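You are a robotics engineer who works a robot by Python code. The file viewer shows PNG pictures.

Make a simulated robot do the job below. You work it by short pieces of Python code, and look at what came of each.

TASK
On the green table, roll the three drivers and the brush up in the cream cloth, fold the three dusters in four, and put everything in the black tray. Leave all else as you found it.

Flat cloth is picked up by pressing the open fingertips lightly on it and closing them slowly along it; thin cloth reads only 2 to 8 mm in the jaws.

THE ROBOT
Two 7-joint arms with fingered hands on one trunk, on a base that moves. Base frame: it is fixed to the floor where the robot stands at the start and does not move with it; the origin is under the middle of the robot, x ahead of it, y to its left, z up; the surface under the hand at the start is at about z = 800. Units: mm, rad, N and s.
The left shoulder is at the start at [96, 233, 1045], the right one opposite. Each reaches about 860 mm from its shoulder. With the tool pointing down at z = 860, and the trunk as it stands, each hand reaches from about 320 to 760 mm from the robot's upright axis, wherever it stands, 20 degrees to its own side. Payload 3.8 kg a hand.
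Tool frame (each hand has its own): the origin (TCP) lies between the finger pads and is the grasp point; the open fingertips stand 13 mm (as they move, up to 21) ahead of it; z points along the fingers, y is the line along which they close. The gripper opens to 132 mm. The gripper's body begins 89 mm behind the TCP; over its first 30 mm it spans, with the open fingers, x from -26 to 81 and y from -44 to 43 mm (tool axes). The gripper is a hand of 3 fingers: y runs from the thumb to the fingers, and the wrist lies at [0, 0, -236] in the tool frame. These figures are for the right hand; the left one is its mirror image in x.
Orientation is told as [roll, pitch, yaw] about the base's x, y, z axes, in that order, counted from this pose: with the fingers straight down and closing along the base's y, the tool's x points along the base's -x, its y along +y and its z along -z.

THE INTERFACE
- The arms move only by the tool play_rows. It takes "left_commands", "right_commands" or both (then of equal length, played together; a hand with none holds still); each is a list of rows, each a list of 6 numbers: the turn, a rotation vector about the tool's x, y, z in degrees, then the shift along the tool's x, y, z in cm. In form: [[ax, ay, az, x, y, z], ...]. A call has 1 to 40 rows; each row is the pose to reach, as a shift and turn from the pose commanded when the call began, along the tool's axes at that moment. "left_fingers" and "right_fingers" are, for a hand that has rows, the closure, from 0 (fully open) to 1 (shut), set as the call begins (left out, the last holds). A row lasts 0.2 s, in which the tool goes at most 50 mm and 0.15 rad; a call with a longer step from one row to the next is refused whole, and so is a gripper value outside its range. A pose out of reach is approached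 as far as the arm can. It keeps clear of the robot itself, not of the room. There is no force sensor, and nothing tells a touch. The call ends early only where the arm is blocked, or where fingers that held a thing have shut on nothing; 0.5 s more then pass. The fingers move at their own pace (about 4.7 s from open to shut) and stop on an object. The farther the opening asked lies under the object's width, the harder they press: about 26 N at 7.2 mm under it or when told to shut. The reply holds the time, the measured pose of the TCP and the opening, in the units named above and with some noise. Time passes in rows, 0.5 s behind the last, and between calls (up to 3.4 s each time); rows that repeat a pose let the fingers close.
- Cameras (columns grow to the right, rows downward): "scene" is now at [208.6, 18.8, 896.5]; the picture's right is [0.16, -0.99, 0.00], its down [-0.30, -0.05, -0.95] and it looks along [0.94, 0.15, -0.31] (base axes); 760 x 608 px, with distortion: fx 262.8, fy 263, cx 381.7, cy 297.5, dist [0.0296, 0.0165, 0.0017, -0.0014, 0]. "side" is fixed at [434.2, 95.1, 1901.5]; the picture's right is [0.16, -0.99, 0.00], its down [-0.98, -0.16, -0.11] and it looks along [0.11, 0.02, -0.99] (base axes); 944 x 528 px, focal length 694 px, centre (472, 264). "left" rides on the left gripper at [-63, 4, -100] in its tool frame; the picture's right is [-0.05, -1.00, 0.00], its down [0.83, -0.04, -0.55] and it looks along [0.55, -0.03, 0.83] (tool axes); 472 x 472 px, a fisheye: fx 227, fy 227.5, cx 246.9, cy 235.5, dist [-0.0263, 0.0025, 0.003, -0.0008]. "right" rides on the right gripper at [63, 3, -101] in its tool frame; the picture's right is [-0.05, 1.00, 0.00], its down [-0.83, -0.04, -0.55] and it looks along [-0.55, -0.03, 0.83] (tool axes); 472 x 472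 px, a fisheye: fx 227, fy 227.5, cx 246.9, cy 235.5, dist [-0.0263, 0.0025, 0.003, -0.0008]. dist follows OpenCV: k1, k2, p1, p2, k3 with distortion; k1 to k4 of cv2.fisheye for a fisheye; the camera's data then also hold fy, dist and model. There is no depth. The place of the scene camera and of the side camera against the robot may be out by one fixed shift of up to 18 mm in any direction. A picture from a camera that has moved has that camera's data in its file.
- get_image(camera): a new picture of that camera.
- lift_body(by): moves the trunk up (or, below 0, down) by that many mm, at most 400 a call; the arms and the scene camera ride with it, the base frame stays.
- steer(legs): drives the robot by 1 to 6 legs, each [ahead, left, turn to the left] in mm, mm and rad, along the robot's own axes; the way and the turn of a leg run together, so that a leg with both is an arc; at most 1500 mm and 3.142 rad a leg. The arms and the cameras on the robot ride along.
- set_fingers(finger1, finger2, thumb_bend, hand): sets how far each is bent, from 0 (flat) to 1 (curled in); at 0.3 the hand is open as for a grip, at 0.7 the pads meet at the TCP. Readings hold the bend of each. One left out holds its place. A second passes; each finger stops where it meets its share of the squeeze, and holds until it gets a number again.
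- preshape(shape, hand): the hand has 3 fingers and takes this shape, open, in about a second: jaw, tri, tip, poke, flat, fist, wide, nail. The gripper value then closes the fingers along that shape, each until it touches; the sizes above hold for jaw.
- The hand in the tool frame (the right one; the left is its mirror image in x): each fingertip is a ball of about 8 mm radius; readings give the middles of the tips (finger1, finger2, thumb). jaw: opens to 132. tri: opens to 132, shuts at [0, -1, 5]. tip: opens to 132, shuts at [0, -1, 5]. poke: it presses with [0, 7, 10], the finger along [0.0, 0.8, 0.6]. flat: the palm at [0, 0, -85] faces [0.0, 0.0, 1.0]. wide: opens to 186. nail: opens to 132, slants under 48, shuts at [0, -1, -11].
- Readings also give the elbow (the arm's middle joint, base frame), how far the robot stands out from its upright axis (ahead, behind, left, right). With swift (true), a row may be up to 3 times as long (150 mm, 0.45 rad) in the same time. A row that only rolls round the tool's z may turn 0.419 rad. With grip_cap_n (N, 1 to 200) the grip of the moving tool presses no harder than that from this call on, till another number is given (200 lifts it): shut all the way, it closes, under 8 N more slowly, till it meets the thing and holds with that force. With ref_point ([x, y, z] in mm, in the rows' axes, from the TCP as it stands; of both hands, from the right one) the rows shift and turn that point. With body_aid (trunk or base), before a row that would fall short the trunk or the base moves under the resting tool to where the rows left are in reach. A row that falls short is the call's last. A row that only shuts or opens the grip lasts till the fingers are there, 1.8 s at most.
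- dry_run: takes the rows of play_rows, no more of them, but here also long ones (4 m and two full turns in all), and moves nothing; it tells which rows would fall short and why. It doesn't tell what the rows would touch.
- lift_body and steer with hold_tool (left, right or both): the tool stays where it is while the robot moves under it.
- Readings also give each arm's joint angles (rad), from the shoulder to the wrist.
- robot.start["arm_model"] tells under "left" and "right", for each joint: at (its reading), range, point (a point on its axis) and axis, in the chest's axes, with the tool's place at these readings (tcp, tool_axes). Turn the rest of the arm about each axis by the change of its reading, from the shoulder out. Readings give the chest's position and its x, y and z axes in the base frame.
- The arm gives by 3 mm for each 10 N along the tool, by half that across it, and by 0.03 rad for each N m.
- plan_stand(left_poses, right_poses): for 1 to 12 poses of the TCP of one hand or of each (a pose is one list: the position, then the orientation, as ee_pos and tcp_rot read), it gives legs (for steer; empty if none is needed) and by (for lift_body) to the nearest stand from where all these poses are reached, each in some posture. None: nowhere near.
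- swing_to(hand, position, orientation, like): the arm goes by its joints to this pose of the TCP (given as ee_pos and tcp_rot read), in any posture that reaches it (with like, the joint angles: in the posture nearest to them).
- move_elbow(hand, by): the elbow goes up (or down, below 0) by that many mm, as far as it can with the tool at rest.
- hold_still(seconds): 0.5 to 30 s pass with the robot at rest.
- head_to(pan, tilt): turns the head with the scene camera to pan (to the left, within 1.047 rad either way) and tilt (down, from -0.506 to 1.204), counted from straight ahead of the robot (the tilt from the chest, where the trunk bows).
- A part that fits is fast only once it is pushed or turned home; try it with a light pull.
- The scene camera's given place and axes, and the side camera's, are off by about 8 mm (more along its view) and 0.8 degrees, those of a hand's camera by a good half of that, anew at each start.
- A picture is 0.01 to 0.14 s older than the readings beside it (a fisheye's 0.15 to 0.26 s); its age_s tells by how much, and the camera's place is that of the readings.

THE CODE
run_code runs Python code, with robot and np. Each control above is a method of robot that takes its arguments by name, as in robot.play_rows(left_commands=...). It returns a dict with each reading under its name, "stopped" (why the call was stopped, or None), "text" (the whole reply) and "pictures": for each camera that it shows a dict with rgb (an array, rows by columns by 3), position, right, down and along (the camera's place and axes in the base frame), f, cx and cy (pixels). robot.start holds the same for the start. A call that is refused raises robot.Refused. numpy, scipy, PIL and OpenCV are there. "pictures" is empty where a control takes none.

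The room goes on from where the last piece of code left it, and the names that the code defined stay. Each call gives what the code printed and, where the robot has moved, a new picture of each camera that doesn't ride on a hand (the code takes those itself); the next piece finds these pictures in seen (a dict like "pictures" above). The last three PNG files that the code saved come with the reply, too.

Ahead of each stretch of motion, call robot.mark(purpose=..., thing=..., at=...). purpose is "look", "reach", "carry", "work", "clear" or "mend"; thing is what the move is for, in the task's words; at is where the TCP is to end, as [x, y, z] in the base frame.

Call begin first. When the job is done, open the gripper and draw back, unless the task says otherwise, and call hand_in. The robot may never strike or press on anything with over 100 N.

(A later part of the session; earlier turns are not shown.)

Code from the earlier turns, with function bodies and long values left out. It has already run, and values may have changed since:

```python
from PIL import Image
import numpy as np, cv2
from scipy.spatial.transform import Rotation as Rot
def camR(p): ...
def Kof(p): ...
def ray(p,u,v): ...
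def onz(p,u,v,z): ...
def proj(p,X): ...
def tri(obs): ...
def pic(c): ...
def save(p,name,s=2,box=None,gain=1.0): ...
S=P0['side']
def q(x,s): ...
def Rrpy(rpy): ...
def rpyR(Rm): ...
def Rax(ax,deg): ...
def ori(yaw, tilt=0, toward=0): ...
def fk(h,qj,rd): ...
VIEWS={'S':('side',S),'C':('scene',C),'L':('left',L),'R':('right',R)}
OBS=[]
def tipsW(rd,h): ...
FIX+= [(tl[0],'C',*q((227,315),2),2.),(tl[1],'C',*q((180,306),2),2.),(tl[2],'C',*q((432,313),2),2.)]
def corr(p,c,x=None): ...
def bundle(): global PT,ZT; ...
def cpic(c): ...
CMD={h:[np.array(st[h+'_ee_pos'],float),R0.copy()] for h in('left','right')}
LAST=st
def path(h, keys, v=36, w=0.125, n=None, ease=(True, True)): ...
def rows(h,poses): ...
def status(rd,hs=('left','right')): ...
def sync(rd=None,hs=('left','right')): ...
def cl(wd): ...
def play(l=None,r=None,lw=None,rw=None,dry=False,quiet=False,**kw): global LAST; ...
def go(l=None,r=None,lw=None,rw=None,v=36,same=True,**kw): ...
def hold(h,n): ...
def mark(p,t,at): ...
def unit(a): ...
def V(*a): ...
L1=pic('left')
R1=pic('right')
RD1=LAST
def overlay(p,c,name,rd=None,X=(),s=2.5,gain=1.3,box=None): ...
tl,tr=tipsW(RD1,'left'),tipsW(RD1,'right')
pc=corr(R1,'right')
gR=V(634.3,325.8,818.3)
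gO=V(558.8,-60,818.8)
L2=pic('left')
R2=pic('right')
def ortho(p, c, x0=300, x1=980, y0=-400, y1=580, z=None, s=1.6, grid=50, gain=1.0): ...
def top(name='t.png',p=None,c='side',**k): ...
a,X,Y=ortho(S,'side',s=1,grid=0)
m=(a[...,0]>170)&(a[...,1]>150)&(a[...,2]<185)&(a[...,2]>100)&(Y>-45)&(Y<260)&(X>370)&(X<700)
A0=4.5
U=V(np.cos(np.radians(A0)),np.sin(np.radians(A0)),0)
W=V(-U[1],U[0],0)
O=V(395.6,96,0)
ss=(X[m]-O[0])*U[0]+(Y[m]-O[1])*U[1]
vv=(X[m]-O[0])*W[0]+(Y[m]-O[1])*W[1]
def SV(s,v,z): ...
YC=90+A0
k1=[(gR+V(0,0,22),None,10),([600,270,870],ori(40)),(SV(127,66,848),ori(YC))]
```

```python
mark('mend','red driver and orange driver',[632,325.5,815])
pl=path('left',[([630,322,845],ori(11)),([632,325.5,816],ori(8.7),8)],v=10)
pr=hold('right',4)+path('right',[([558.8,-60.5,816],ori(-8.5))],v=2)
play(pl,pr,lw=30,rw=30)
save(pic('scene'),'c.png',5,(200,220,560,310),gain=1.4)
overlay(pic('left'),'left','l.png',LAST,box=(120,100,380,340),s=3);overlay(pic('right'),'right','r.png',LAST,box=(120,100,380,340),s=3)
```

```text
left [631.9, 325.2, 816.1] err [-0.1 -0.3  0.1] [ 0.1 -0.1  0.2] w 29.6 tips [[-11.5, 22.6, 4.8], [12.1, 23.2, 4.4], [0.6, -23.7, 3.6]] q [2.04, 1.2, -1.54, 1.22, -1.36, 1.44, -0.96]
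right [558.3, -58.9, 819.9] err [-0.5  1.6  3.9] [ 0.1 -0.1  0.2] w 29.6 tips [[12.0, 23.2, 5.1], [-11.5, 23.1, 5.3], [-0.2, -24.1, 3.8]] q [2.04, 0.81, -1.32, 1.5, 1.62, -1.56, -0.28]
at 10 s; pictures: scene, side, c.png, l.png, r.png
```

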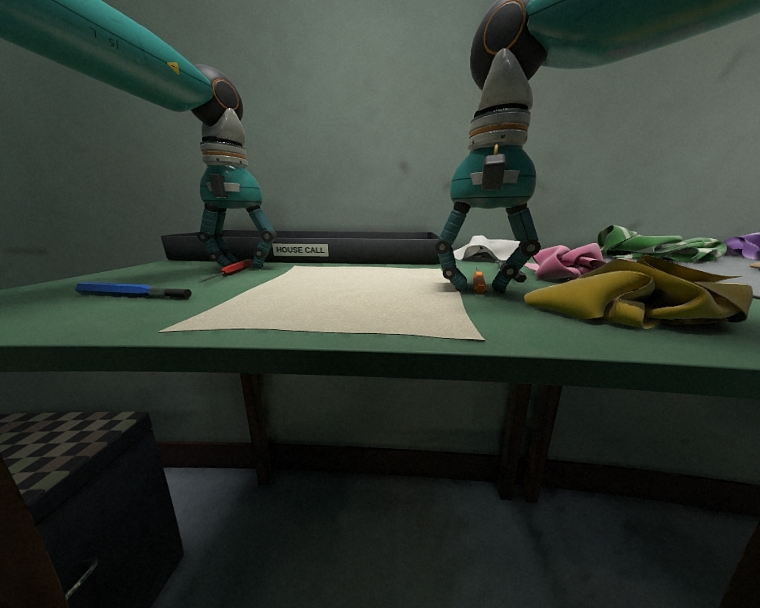

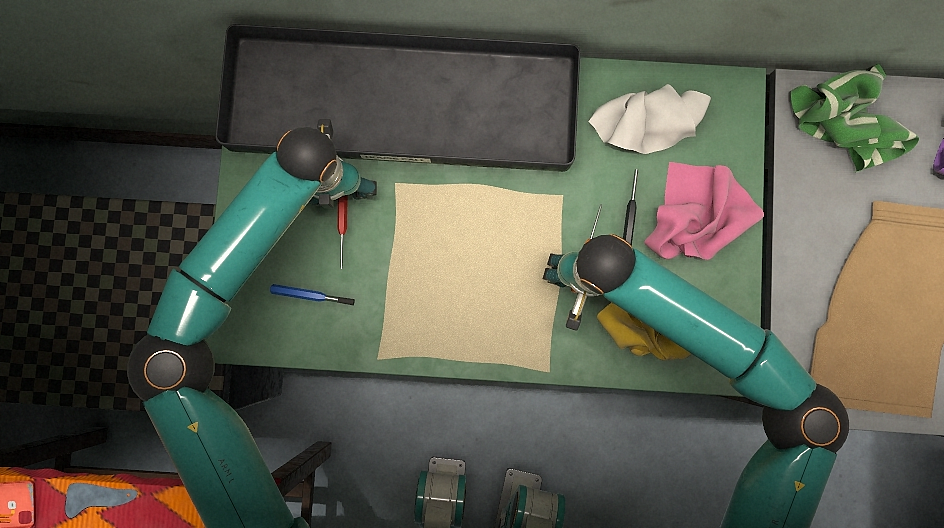

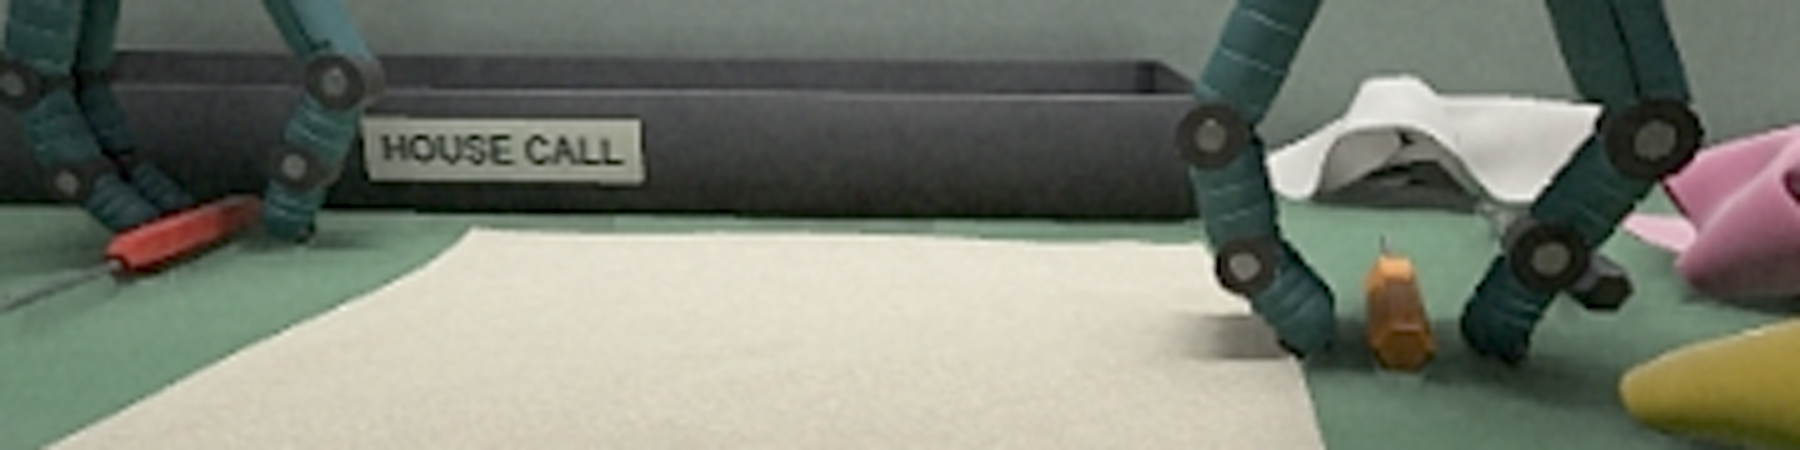

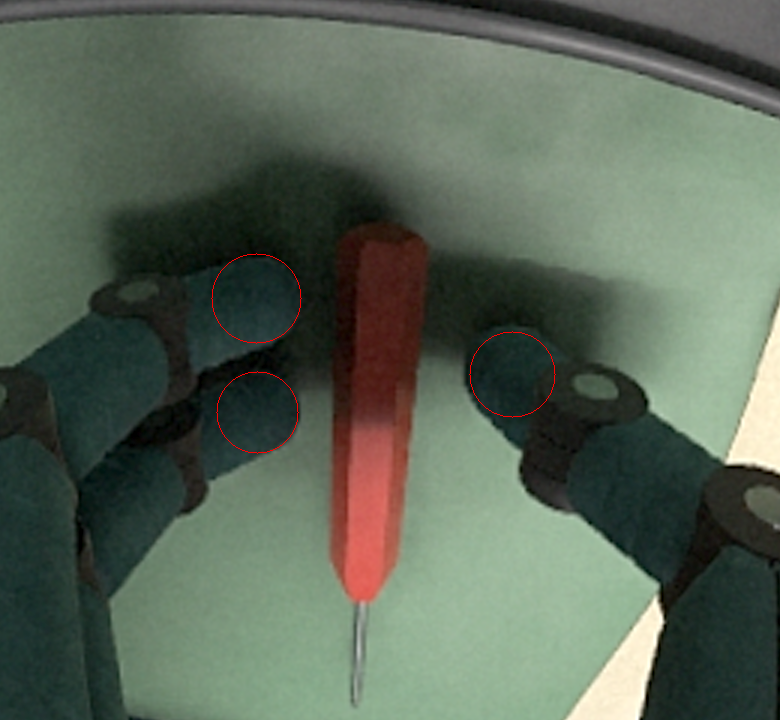

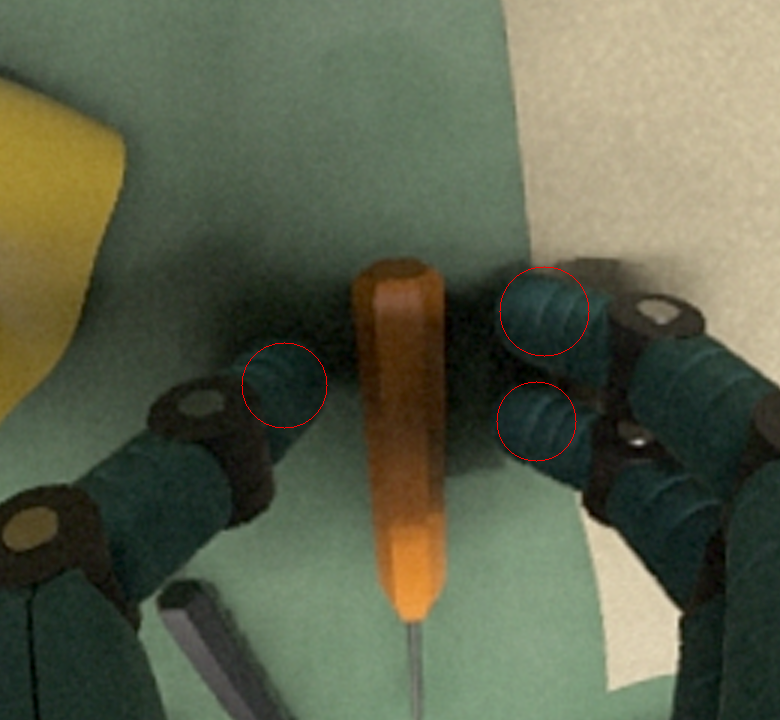

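```python
mark('mend','red driver and orange driver',[632,325.5,830])
go(l=[([632,325.5,835],None)],r=[([560,-60.5,864],None)],v=20,quiet=True)
for h in('left','right'):
    LAST=robot.preshape(shape='nail',hand=h)
status(LAST)
pl=path('left',[([632,325.5,822],ori(8.7))],n=14,v=10);pr=hold('right',6)+path('right',[([558.8,-60.5,826],ori(-8.5))],n=8,v=10)
play(pl,pr,lw=28,rw=28)
save(pic('scene'),'c.png',5,(200,220,560,310),gain=1.4)
```

```text
left [632.0, 325.0, 835.0] err [ 0.  -0.5  0. ] [ 0.1 -0.1  0.2] w 132.0 tips [[-11.8, 74.2, 5.1], [12.0, 74.0, 4.5], [-0.1, -75.5, 3.6]] q [2.07, 1.2, -1.53, 1.21, -1.35, 1.48, -0.97]
right [560.3, -59.2, 867.1] err [0.3 1.3 3.1] [-0.  -0.1  0.2] w 122.4 tips [[11.8, 72.3, 5.5], [-12.3, 72.5, 4.4], [-0.3, -73.2, 5.2]] q [2.1, 0.81, -1.28, 1.48, 1.68, -1.64, -0.29]
left [631.7, 325.1, 821.6] err [-0.3 -0.4 -0.4] [ 0.1 -0.1  0.2] w 29.0 tips [[-12.5, 21.8, -11.9], [12.3, 22.3, -10.6], [0.5, -23.6, -12.1]] q [2.04, 1.2, -1.54, 1.22, -1.36, 1.46, -0.96]
right [558.7, -59.1, 828.6] err [-0.1  1.4  2.6] [-0.1  0.   0.1] w 29.6 tips [[12.2, 21.3, -10.6], [-11.6, 22.4, -10.2], [0.1, -22.6, -11.4]] q [2.04, 0.8, -1.3, 1.5, 1.62, -1.59, -0.28]
at 18 s; pictures: scene, side, c.png
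```

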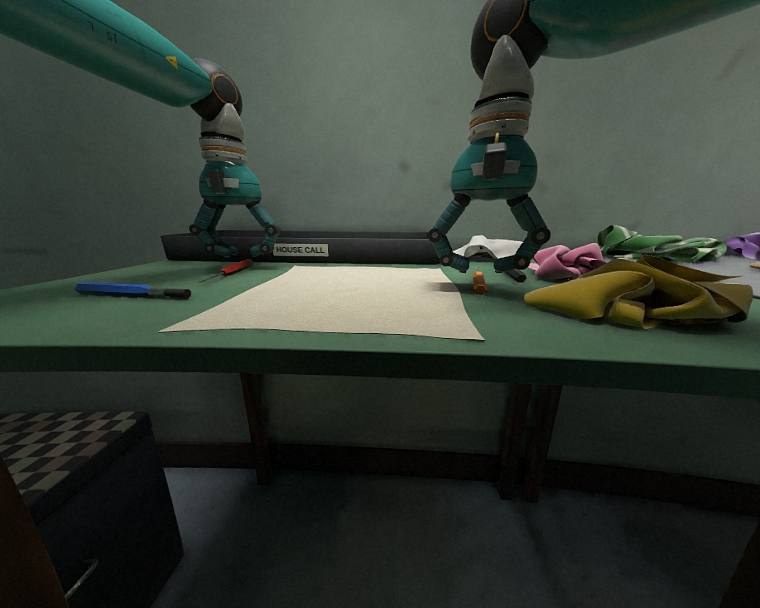

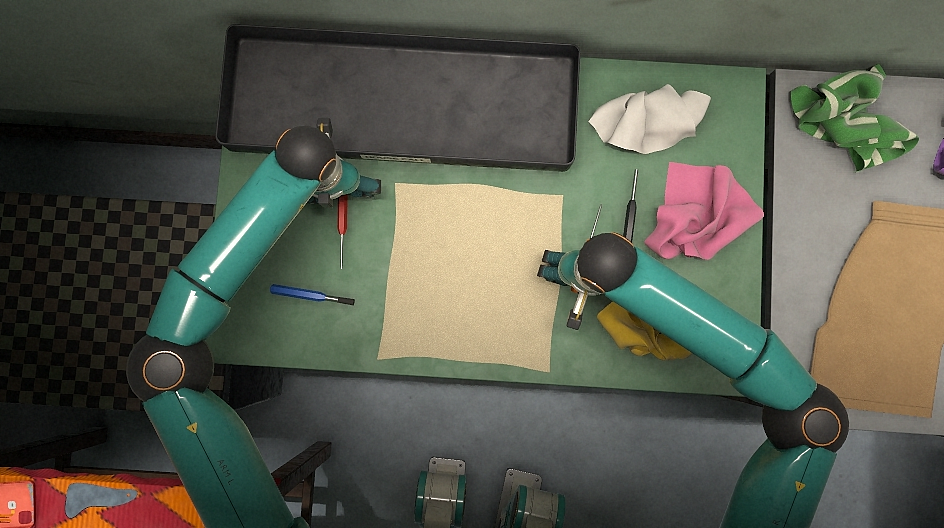

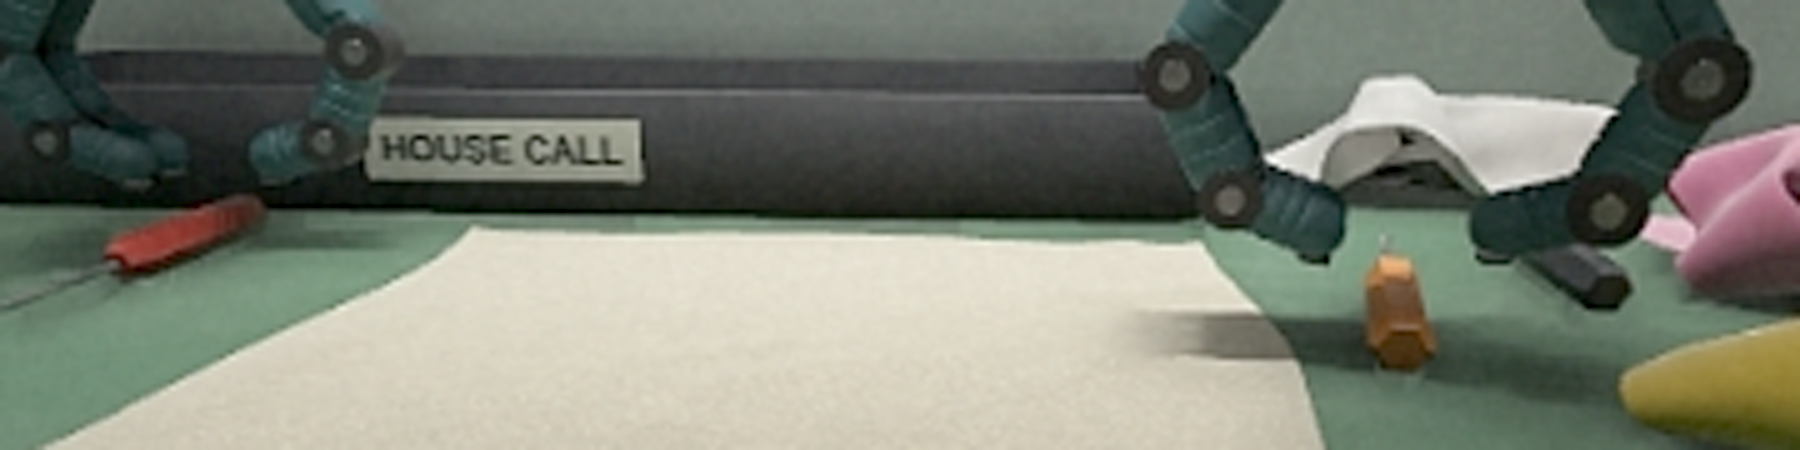

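```python
CMD['right'][0]=CMD['right'][0]+V(0,1.3,2.8);CMD['left'][0]=CMD['left'][0]+V(0,-.4,0)
_play=play
def play(*a,**k):
    try: return _play(*a,**k)
    except RuntimeError: sync(LAST);raise
mark('reach','red driver and orange driver',[632,325.5,799])
go(l=[([632,325.3,799],None)],r=[([558.8,-60,799],None)],v=6)
save(pic('scene'),'c.png',5,(200,220,560,310),gain=1.4)
```

```text
left [631.6, 325.8, 799.1] err [-0.4  0.5  0.1] [ 0.1 -0.1  0.2] w 29.0 tips [[-12.5, 21.8, -11.9], [12.3, 22.3, -10.6], [0.5, -23.6, -12.1]] q [2.0, 1.19, -1.54, 1.22, -1.37, 1.42, -0.96]
right [559.3, -59.3, 802.0] err [0.5 0.7 3. ] [ 0.1 -0.2  0.2] w 29.8 tips [[12.2, 21.3, -10.6], [-11.6, 22.4, -10.2], [0.1, -22.6, -11.4]] q [2.01, 0.8, -1.33, 1.5, 1.6, -1.53, -0.28]
at 20 s; pictures: scene, side, c.png
```

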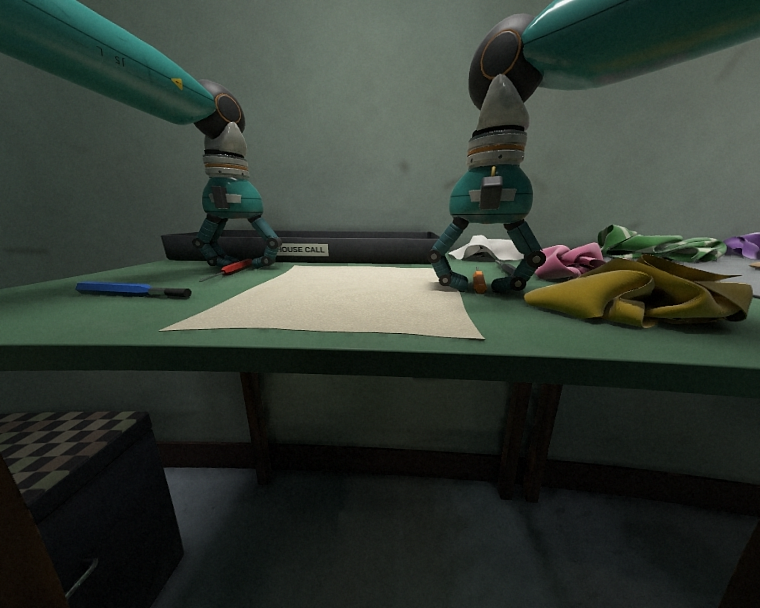

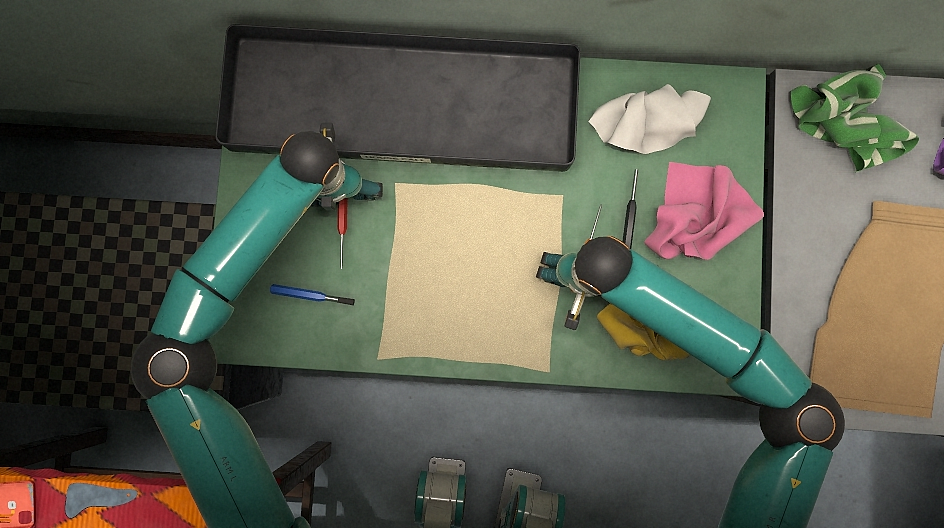

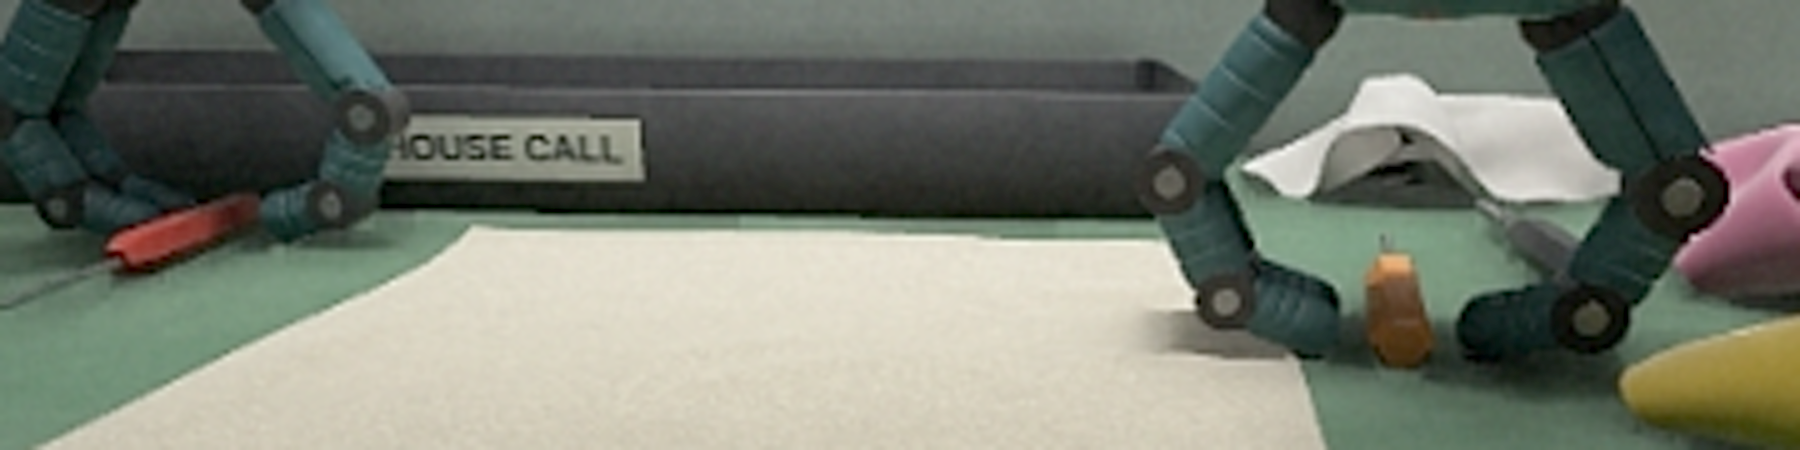

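```python
go(l=[([632,325.3,796],None)],r=[([558.8,-60,801],None)],v=3)
play(hold('left',4),hold('right',4),lw=0,rw=0,grip_cap_n=6)
save(pic('scene'),'c.png',5,(200,220,560,310),gain=1.4)
overlay(pic('left'),'left','l.png',LAST,box=(120,100,380,340),s=3);overlay(pic('right'),'right','r.png',LAST,box=(120,100,380,340),s=3)
```

```text
left [631.8, 325.5, 798.6] err [-0.2  0.2  2.6] [ 0.1 -0.2  0.2] w 29.2 tips [[-12.5, 21.8, -11.9], [12.3, 22.3, -10.6], [0.5, -23.6, -12.1]] q [2.0, 1.19, -1.54, 1.22, -1.38, 1.41, -0.96]
right [558.6, -59.6, 802.1] err [-0.2  0.4  1.1] [-0.  -0.1  0.1] w 28.0 tips [[12.2, 21.3, -10.6], [-11.6, 22.4, -10.2], [0.1, -22.6, -11.4]] q [2.01, 0.8, -1.33, 1.5, 1.6, -1.53, -0.28]
left [631.9, 325.7, 798.1] err [-0.1  0.4  2.1] [ 0.1 -0.2  0.2] w 12.4 tips [[-12.1, 11.5, -10.4], [12.4, 13.3, -11.0], [-0.2, -16.7, -12.7]] q [2.0, 1.19, -1.54, 1.22, -1.38, 1.41, -0.96]
right [558.5, -59.5, 801.8] err [-0.3  0.5  0.8] [-0.  -0.1  0.1] w 12.0 tips [[11.5, 12.4, -10.6], [-12.3, 11.8, -12.2], [-0.1, -15.7, -11.8]] q [2.01, 0.8, -1.33, 1.5, 1.6, -1.53, -0.28]
at 22 s; pictures: scene, side, c.png, l.png, r.png
```

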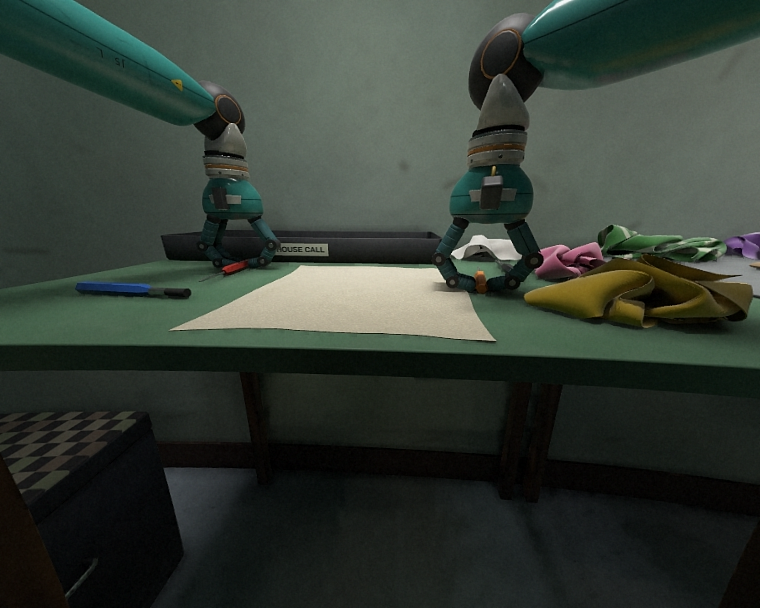

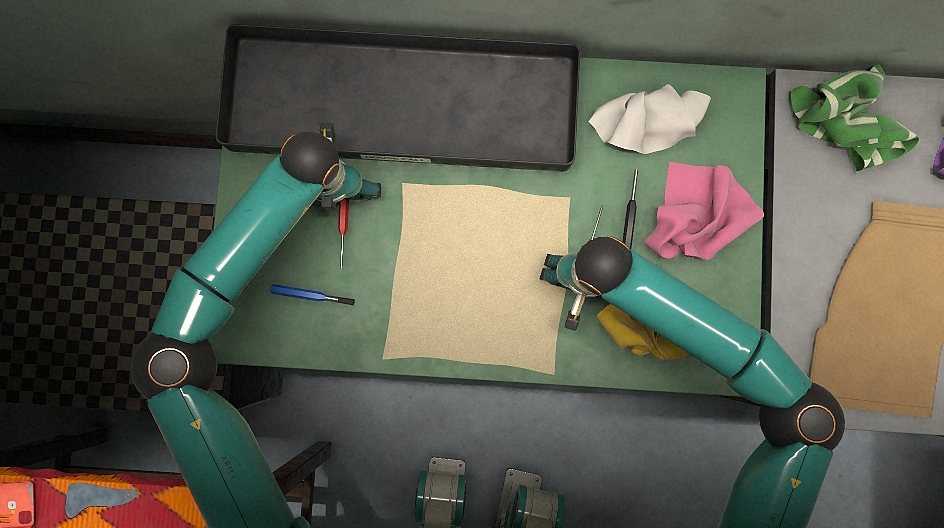

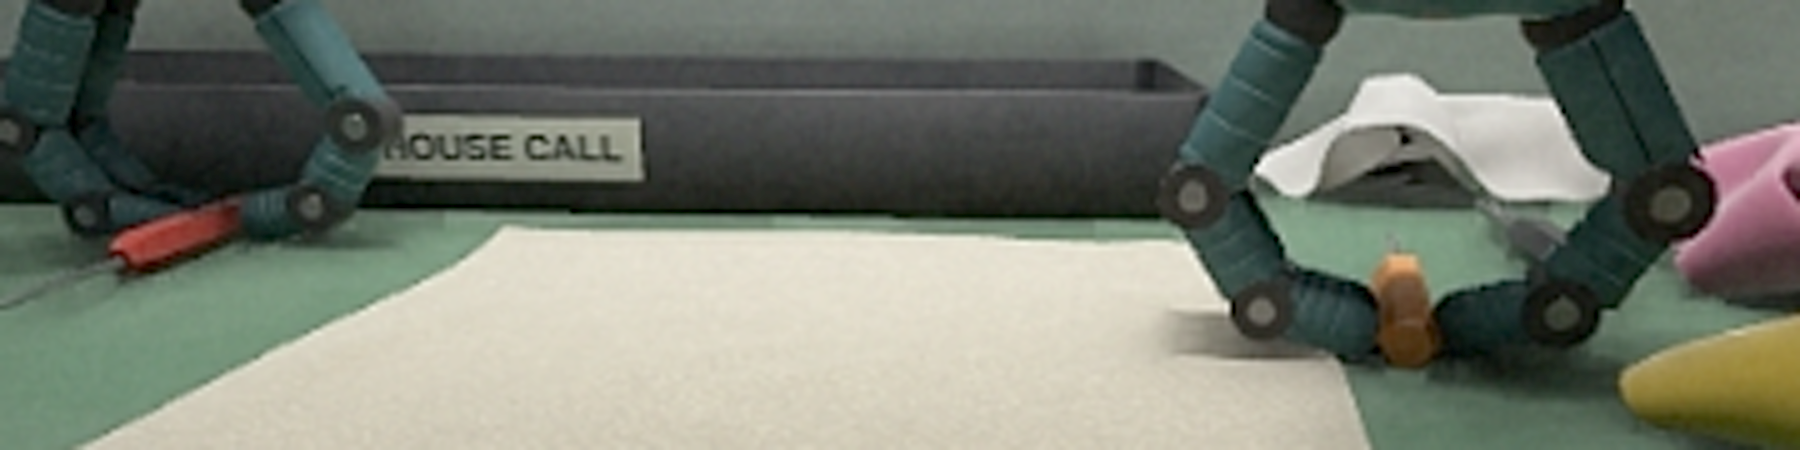

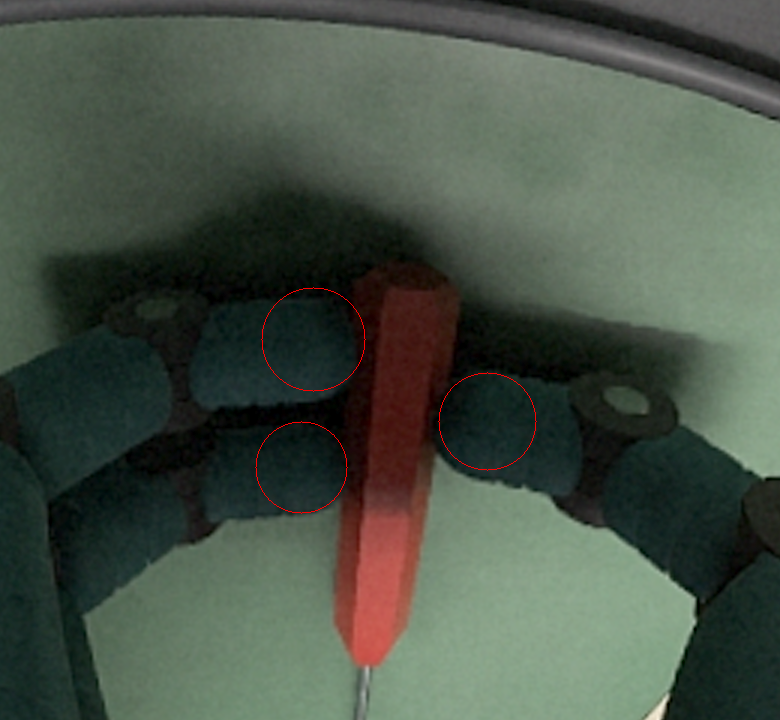

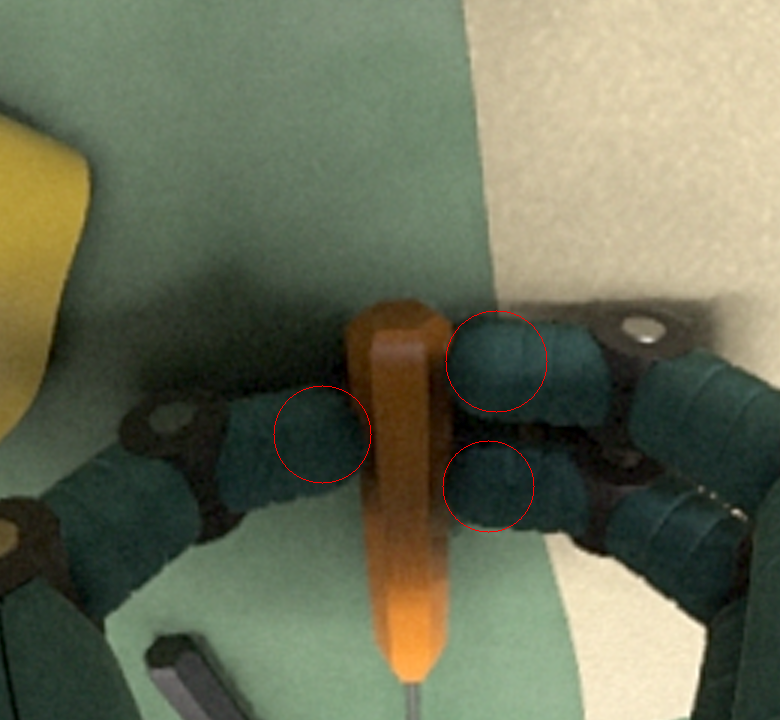

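```python
def cream(p):
    a,X,Y=ortho(p,'side',s=1,grid=0);a=a.astype(int)
    m=((a[...,0]>160)&(a[...,1]>140)&(a[...,2]<a[...,0]-25)&(a[...,2]>90)&(a[...,0]>a[...,1])).astype(np.uint8)
    n,lab,stt,_=cv2.connectedComponentsWithStats(m);m=lab==1+np.argmax(stt[1:,4]);return X[m],Y[m]
def creamrep(p):
    x,y=cream(p);ss=(x-O[0])*U[0]+(y-O[1])*U[1];vv=(x-O[0])*W[0]+(y-O[1])*W[1]
    print('v range by s',[(s_,int(vv[abs(ss-s_)<1].min()),int(vv[abs(ss-s_)<1].max())) for s_ in range(10,300,30) if (abs(ss-s_)<1).any()])
    print('s range by v',[(v_,int(ss[abs(vv-v_)<1].min()),int(ss[abs(vv-v_)<1].max())) for v_ in range(-120,130,30) if (abs(vv-v_)<1).any()])
creamrep(seen['side'])
O=O-12*W
mark('carry','red driver',SV(122,61,802))
k1=[(V(632,325.3,822),None,8),([595,265,845],ori(45)),(SV(122,63,822),ori(YC+1.5)),(SV(122,61,802),None,8)]
go(l=k1)
overlay(pic('left'),'left','l.png',LAST)
```

```text
v range by s [(10, -140, 125), (40, -141, 122), (70, -142, 121), (100, -145, 121), (130, -138, 120), (160, -110, 118), (190, -150, 115), (220, -148, 115), (250, -147, 118), (280, -146, 120)]
s range by v [(-120, 0, 278), (-90, 4, 278), (-60, 6, 282), (-30, 5, 286), (0, 5, 287), (30, 8, 285), (60, 8, 282), (90, 5, 280), (120, 1, 280)]
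left [513.5, 154.6, 801.5] err [ 0.1  0.2 -0.5] [ 0.  -0.2  0.3] w 11.8 tips [[-12.1, 11.5, -10.4], [12.4, 13.3, -11.0], [-0.2, -16.7, -12.7]] q [2.18, 1.13, -1.66, 1.84, -1.4, 1.3, 1.24]
at 27 s; pictures: scene, side, l.png
```

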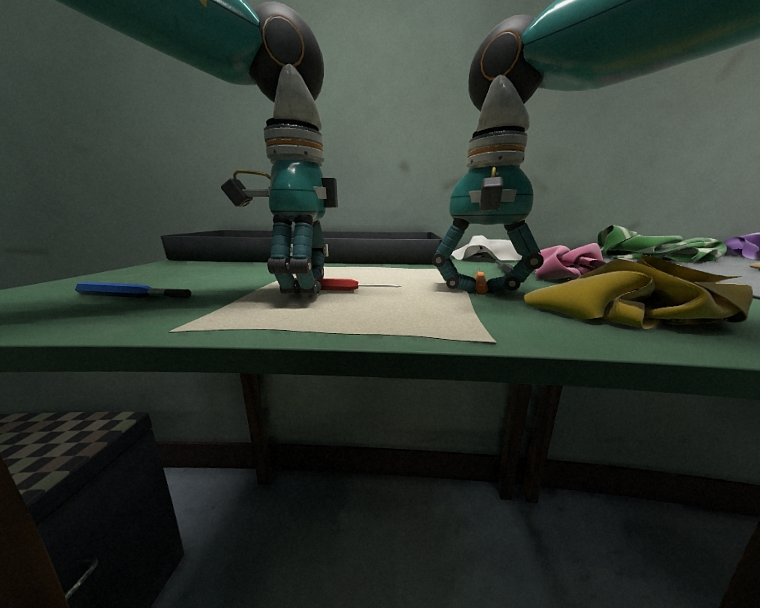

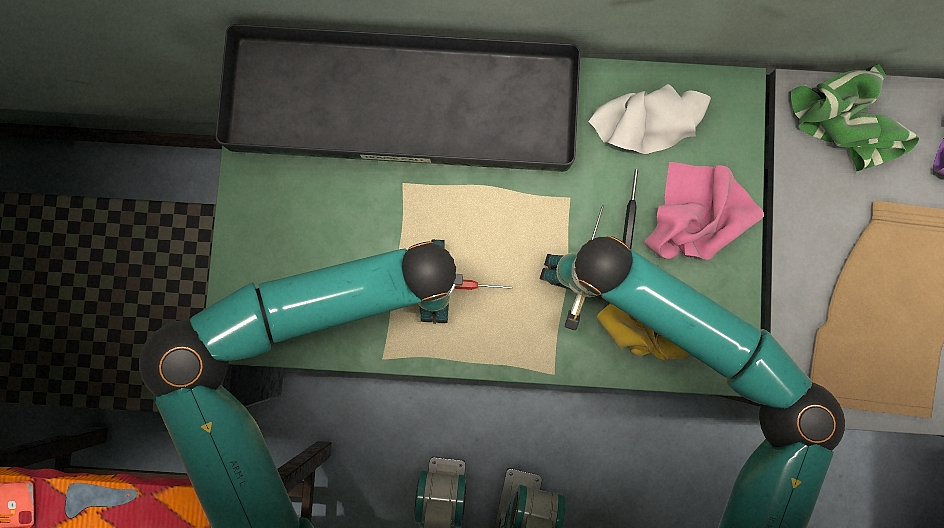

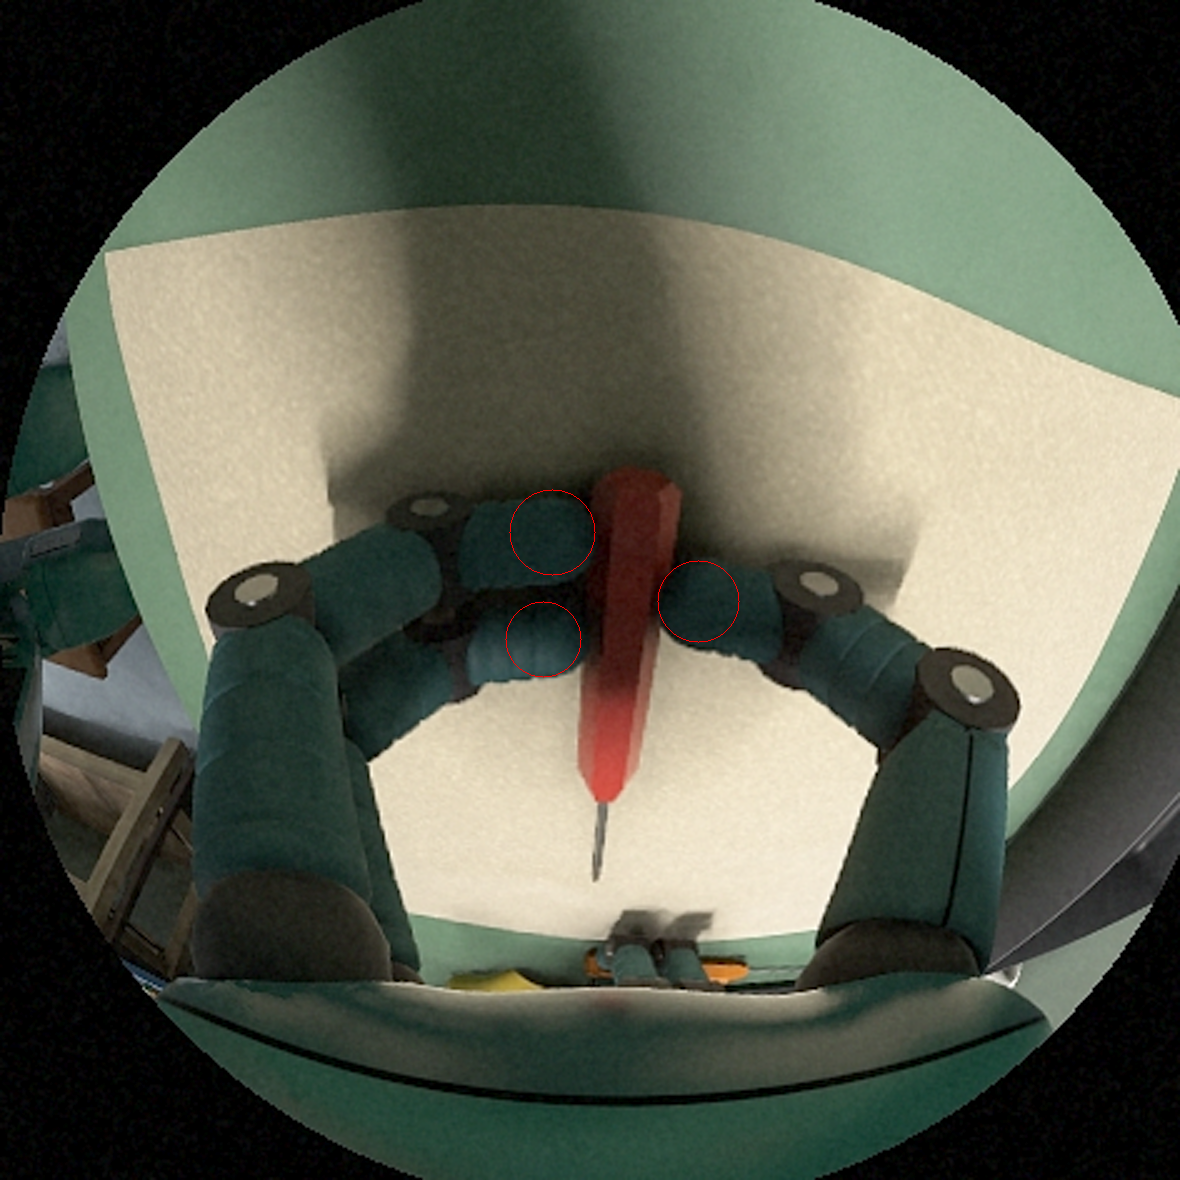

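```python
mark('clear','red driver',SV(122,61,802))
play(hold('left',2),lw=30,quiet=True)
mark('carry','orange driver',SV(105,-61,810))
kl=[(SV(122,63,826),None,12),([485,290,842],ori(92)),([466.1,392,822],ori(90.3)),([466.1,392,798],None,8)]
kr=[([558.8,-60,826],None,8),([535,-25,848],ori(40)),(SV(105,-61,832),ori(YC)),(SV(105,-61,810),None,8)]
go(l=kl,r=kr,dry=True)
go(l=kl,r=kr)
overlay(pic('left'),'left','l.png',LAST,s=2);overlay(pic('right'),'right','r.png',LAST,s=2)
```

```text
every row is in reach
left fingertips at the last pose, as now bent (base frame): [[443.0, 404.0, 809.0], [443.0, 380.0, 809.0], [490.0, 392.0, 810.0]]
right fingertips at the last pose, as now bent (base frame): [[495.0, 18.0, 821.0], [493.0, 42.0, 821.0], [522.0, 33.0, 822.0]]
left [466.0, 392.0, 798.0] err [-0.1  0.   0. ] [-0.1 -0.1 -0. ] w 29.2 tips [[-12.0, 22.9, -10.5], [11.4, 23.2, -10.8], [-0.1, -23.0, -11.6]] q [2.03, 1.75, -1.67, 1.93, -1.41, 1.28, 0.6]
right [506.0, 31.5, 810.6] err [-0.   0.   0.6] [-0.2 -0.1  0.1] w 11.4 tips [[12.1, 11.9, -11.3], [-12.3, 11.8, -12.2], [0.1, -15.5, -13.5]] q [2.05, 0.6, -1.3, 1.53, 1.58, -1.58, -1.84]
at 33 s; pictures: scene, side, l.png, r.png
```

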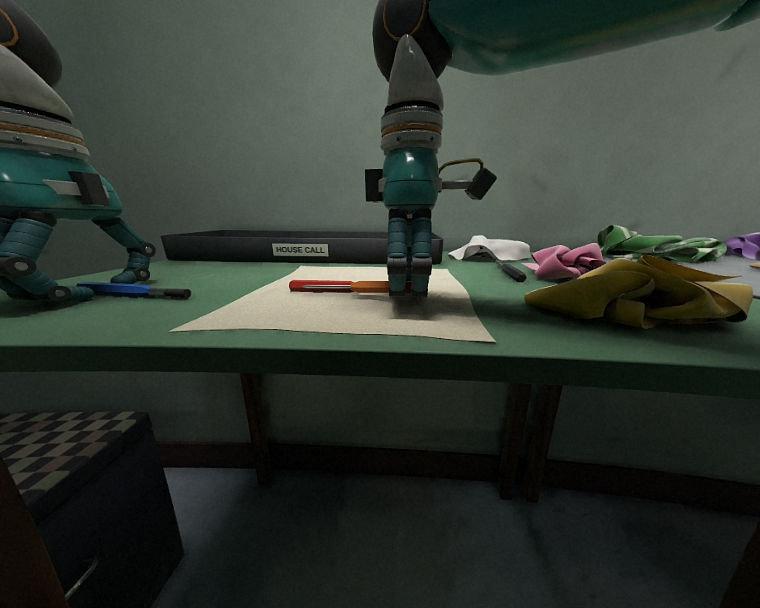

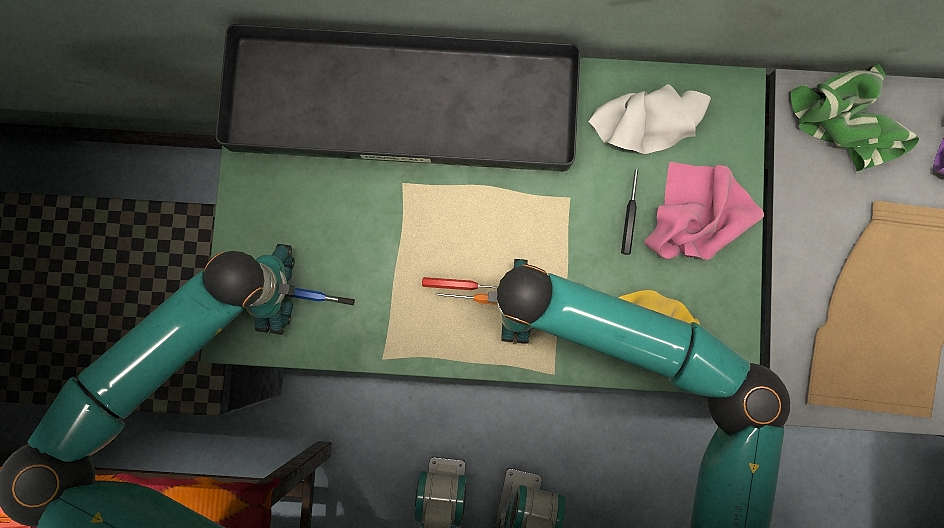

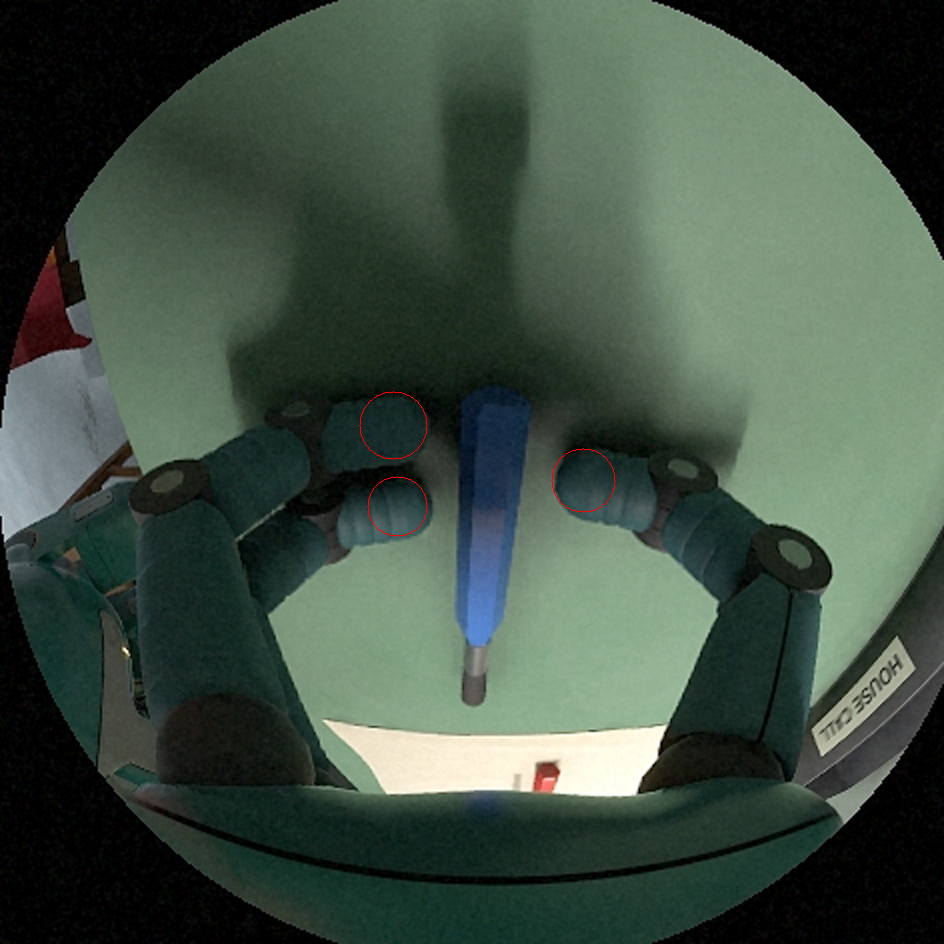

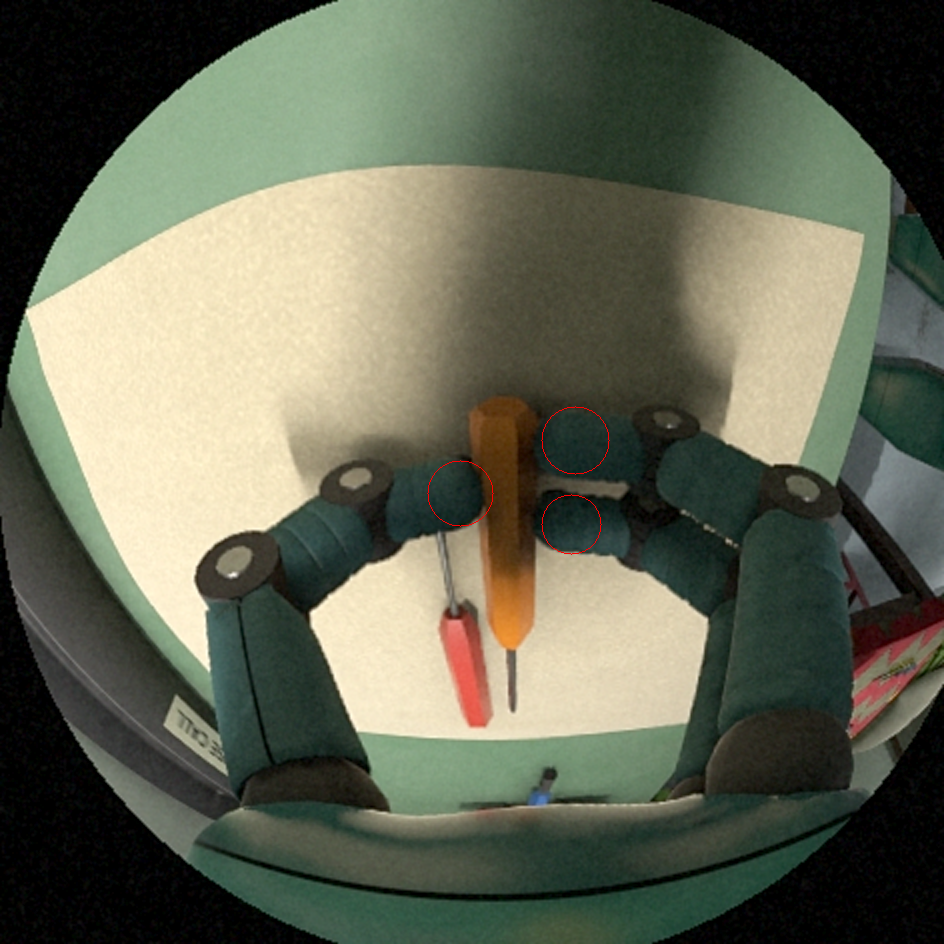

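```python
mark('reach','brush',[466.1,392,795.5])
play(path('left',[([466.1,392,795.5],None)],n=2)+[(V(466.1,392,795.5),CMD['left'][1])]*3,hold('right',5),lw=0,rw=28,grip_cap_n=6)
print(LAST['left_grip_width'])
assert 9<LAST['left_grip_width']<17
mark('carry','brush',SV(87,60,813))
kl=[([466.1,392,820],None,8),([472,290,845],ori(92)),(SV(87,62,834),ori(YC)),(SV(87,60,813),None,8)]
kr=[(SV(105,-62,834),None,12),([580,-55,862],ori(45)),([642,-128,845],ori(2)),([643,-128.5,826],ori(.8),10)]
go(l=kl,r=kr)
overlay(pic('left'),'left','l.png',LAST,s=2);Rk=pic('right');overlay(Rk,'right','r.png',LAST,[PT['blend'],PT['bltip']],s=2)
```

```text
left [466.0, 391.8, 797.2] err [-0.1 -0.2  1.7] [-0.1 -0.1 -0. ] w 13.0 tips [[-12.3, 12.3, -11.1], [12.1, 13.3, -11.6], [0.2, -17.3, -12.9]] q [2.03, 1.75, -1.67, 1.93, -1.41, 1.28, 0.6]
right [505.8, 31.3, 810.6] err [-0.2 -0.2  0.6] [-0.1 -0.1  0.1] w 26.8 tips [[11.2, 21.2, -11.3], [-12.3, 21.6, -11.1], [0.0, -23.1, -12.3]] q [2.05, 0.6, -1.3, 1.53, 1.58, -1.58, -1.84]
13.0
left [479.1, 150.7, 812.4] err [ 0.5  0.  -0.6] [ 0.  -0.2  0.1] w 12.0 tips [[-12.3, 12.3, -11.1], [12.1, 13.3, -11.6], [0.5, -15.5, -12.3]] q [2.19, 1.18, -1.64, 1.98, -1.41, 1.32, 1.31]
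right [643.1, -128.5, 826.5] err [ 0.1 -0.   0.5] [ 0.2 -0.1  0.1] w 26.8 tips [[11.2, 21.2, -11.3], [-12.3, 21.6, -11.1], [0.0, -23.1, -12.3]] q [2.02, 0.79, -1.29, 1.12, 1.6, -1.59, -0.81]
at 39 s; pictures: scene, side, l.png, r.png
```

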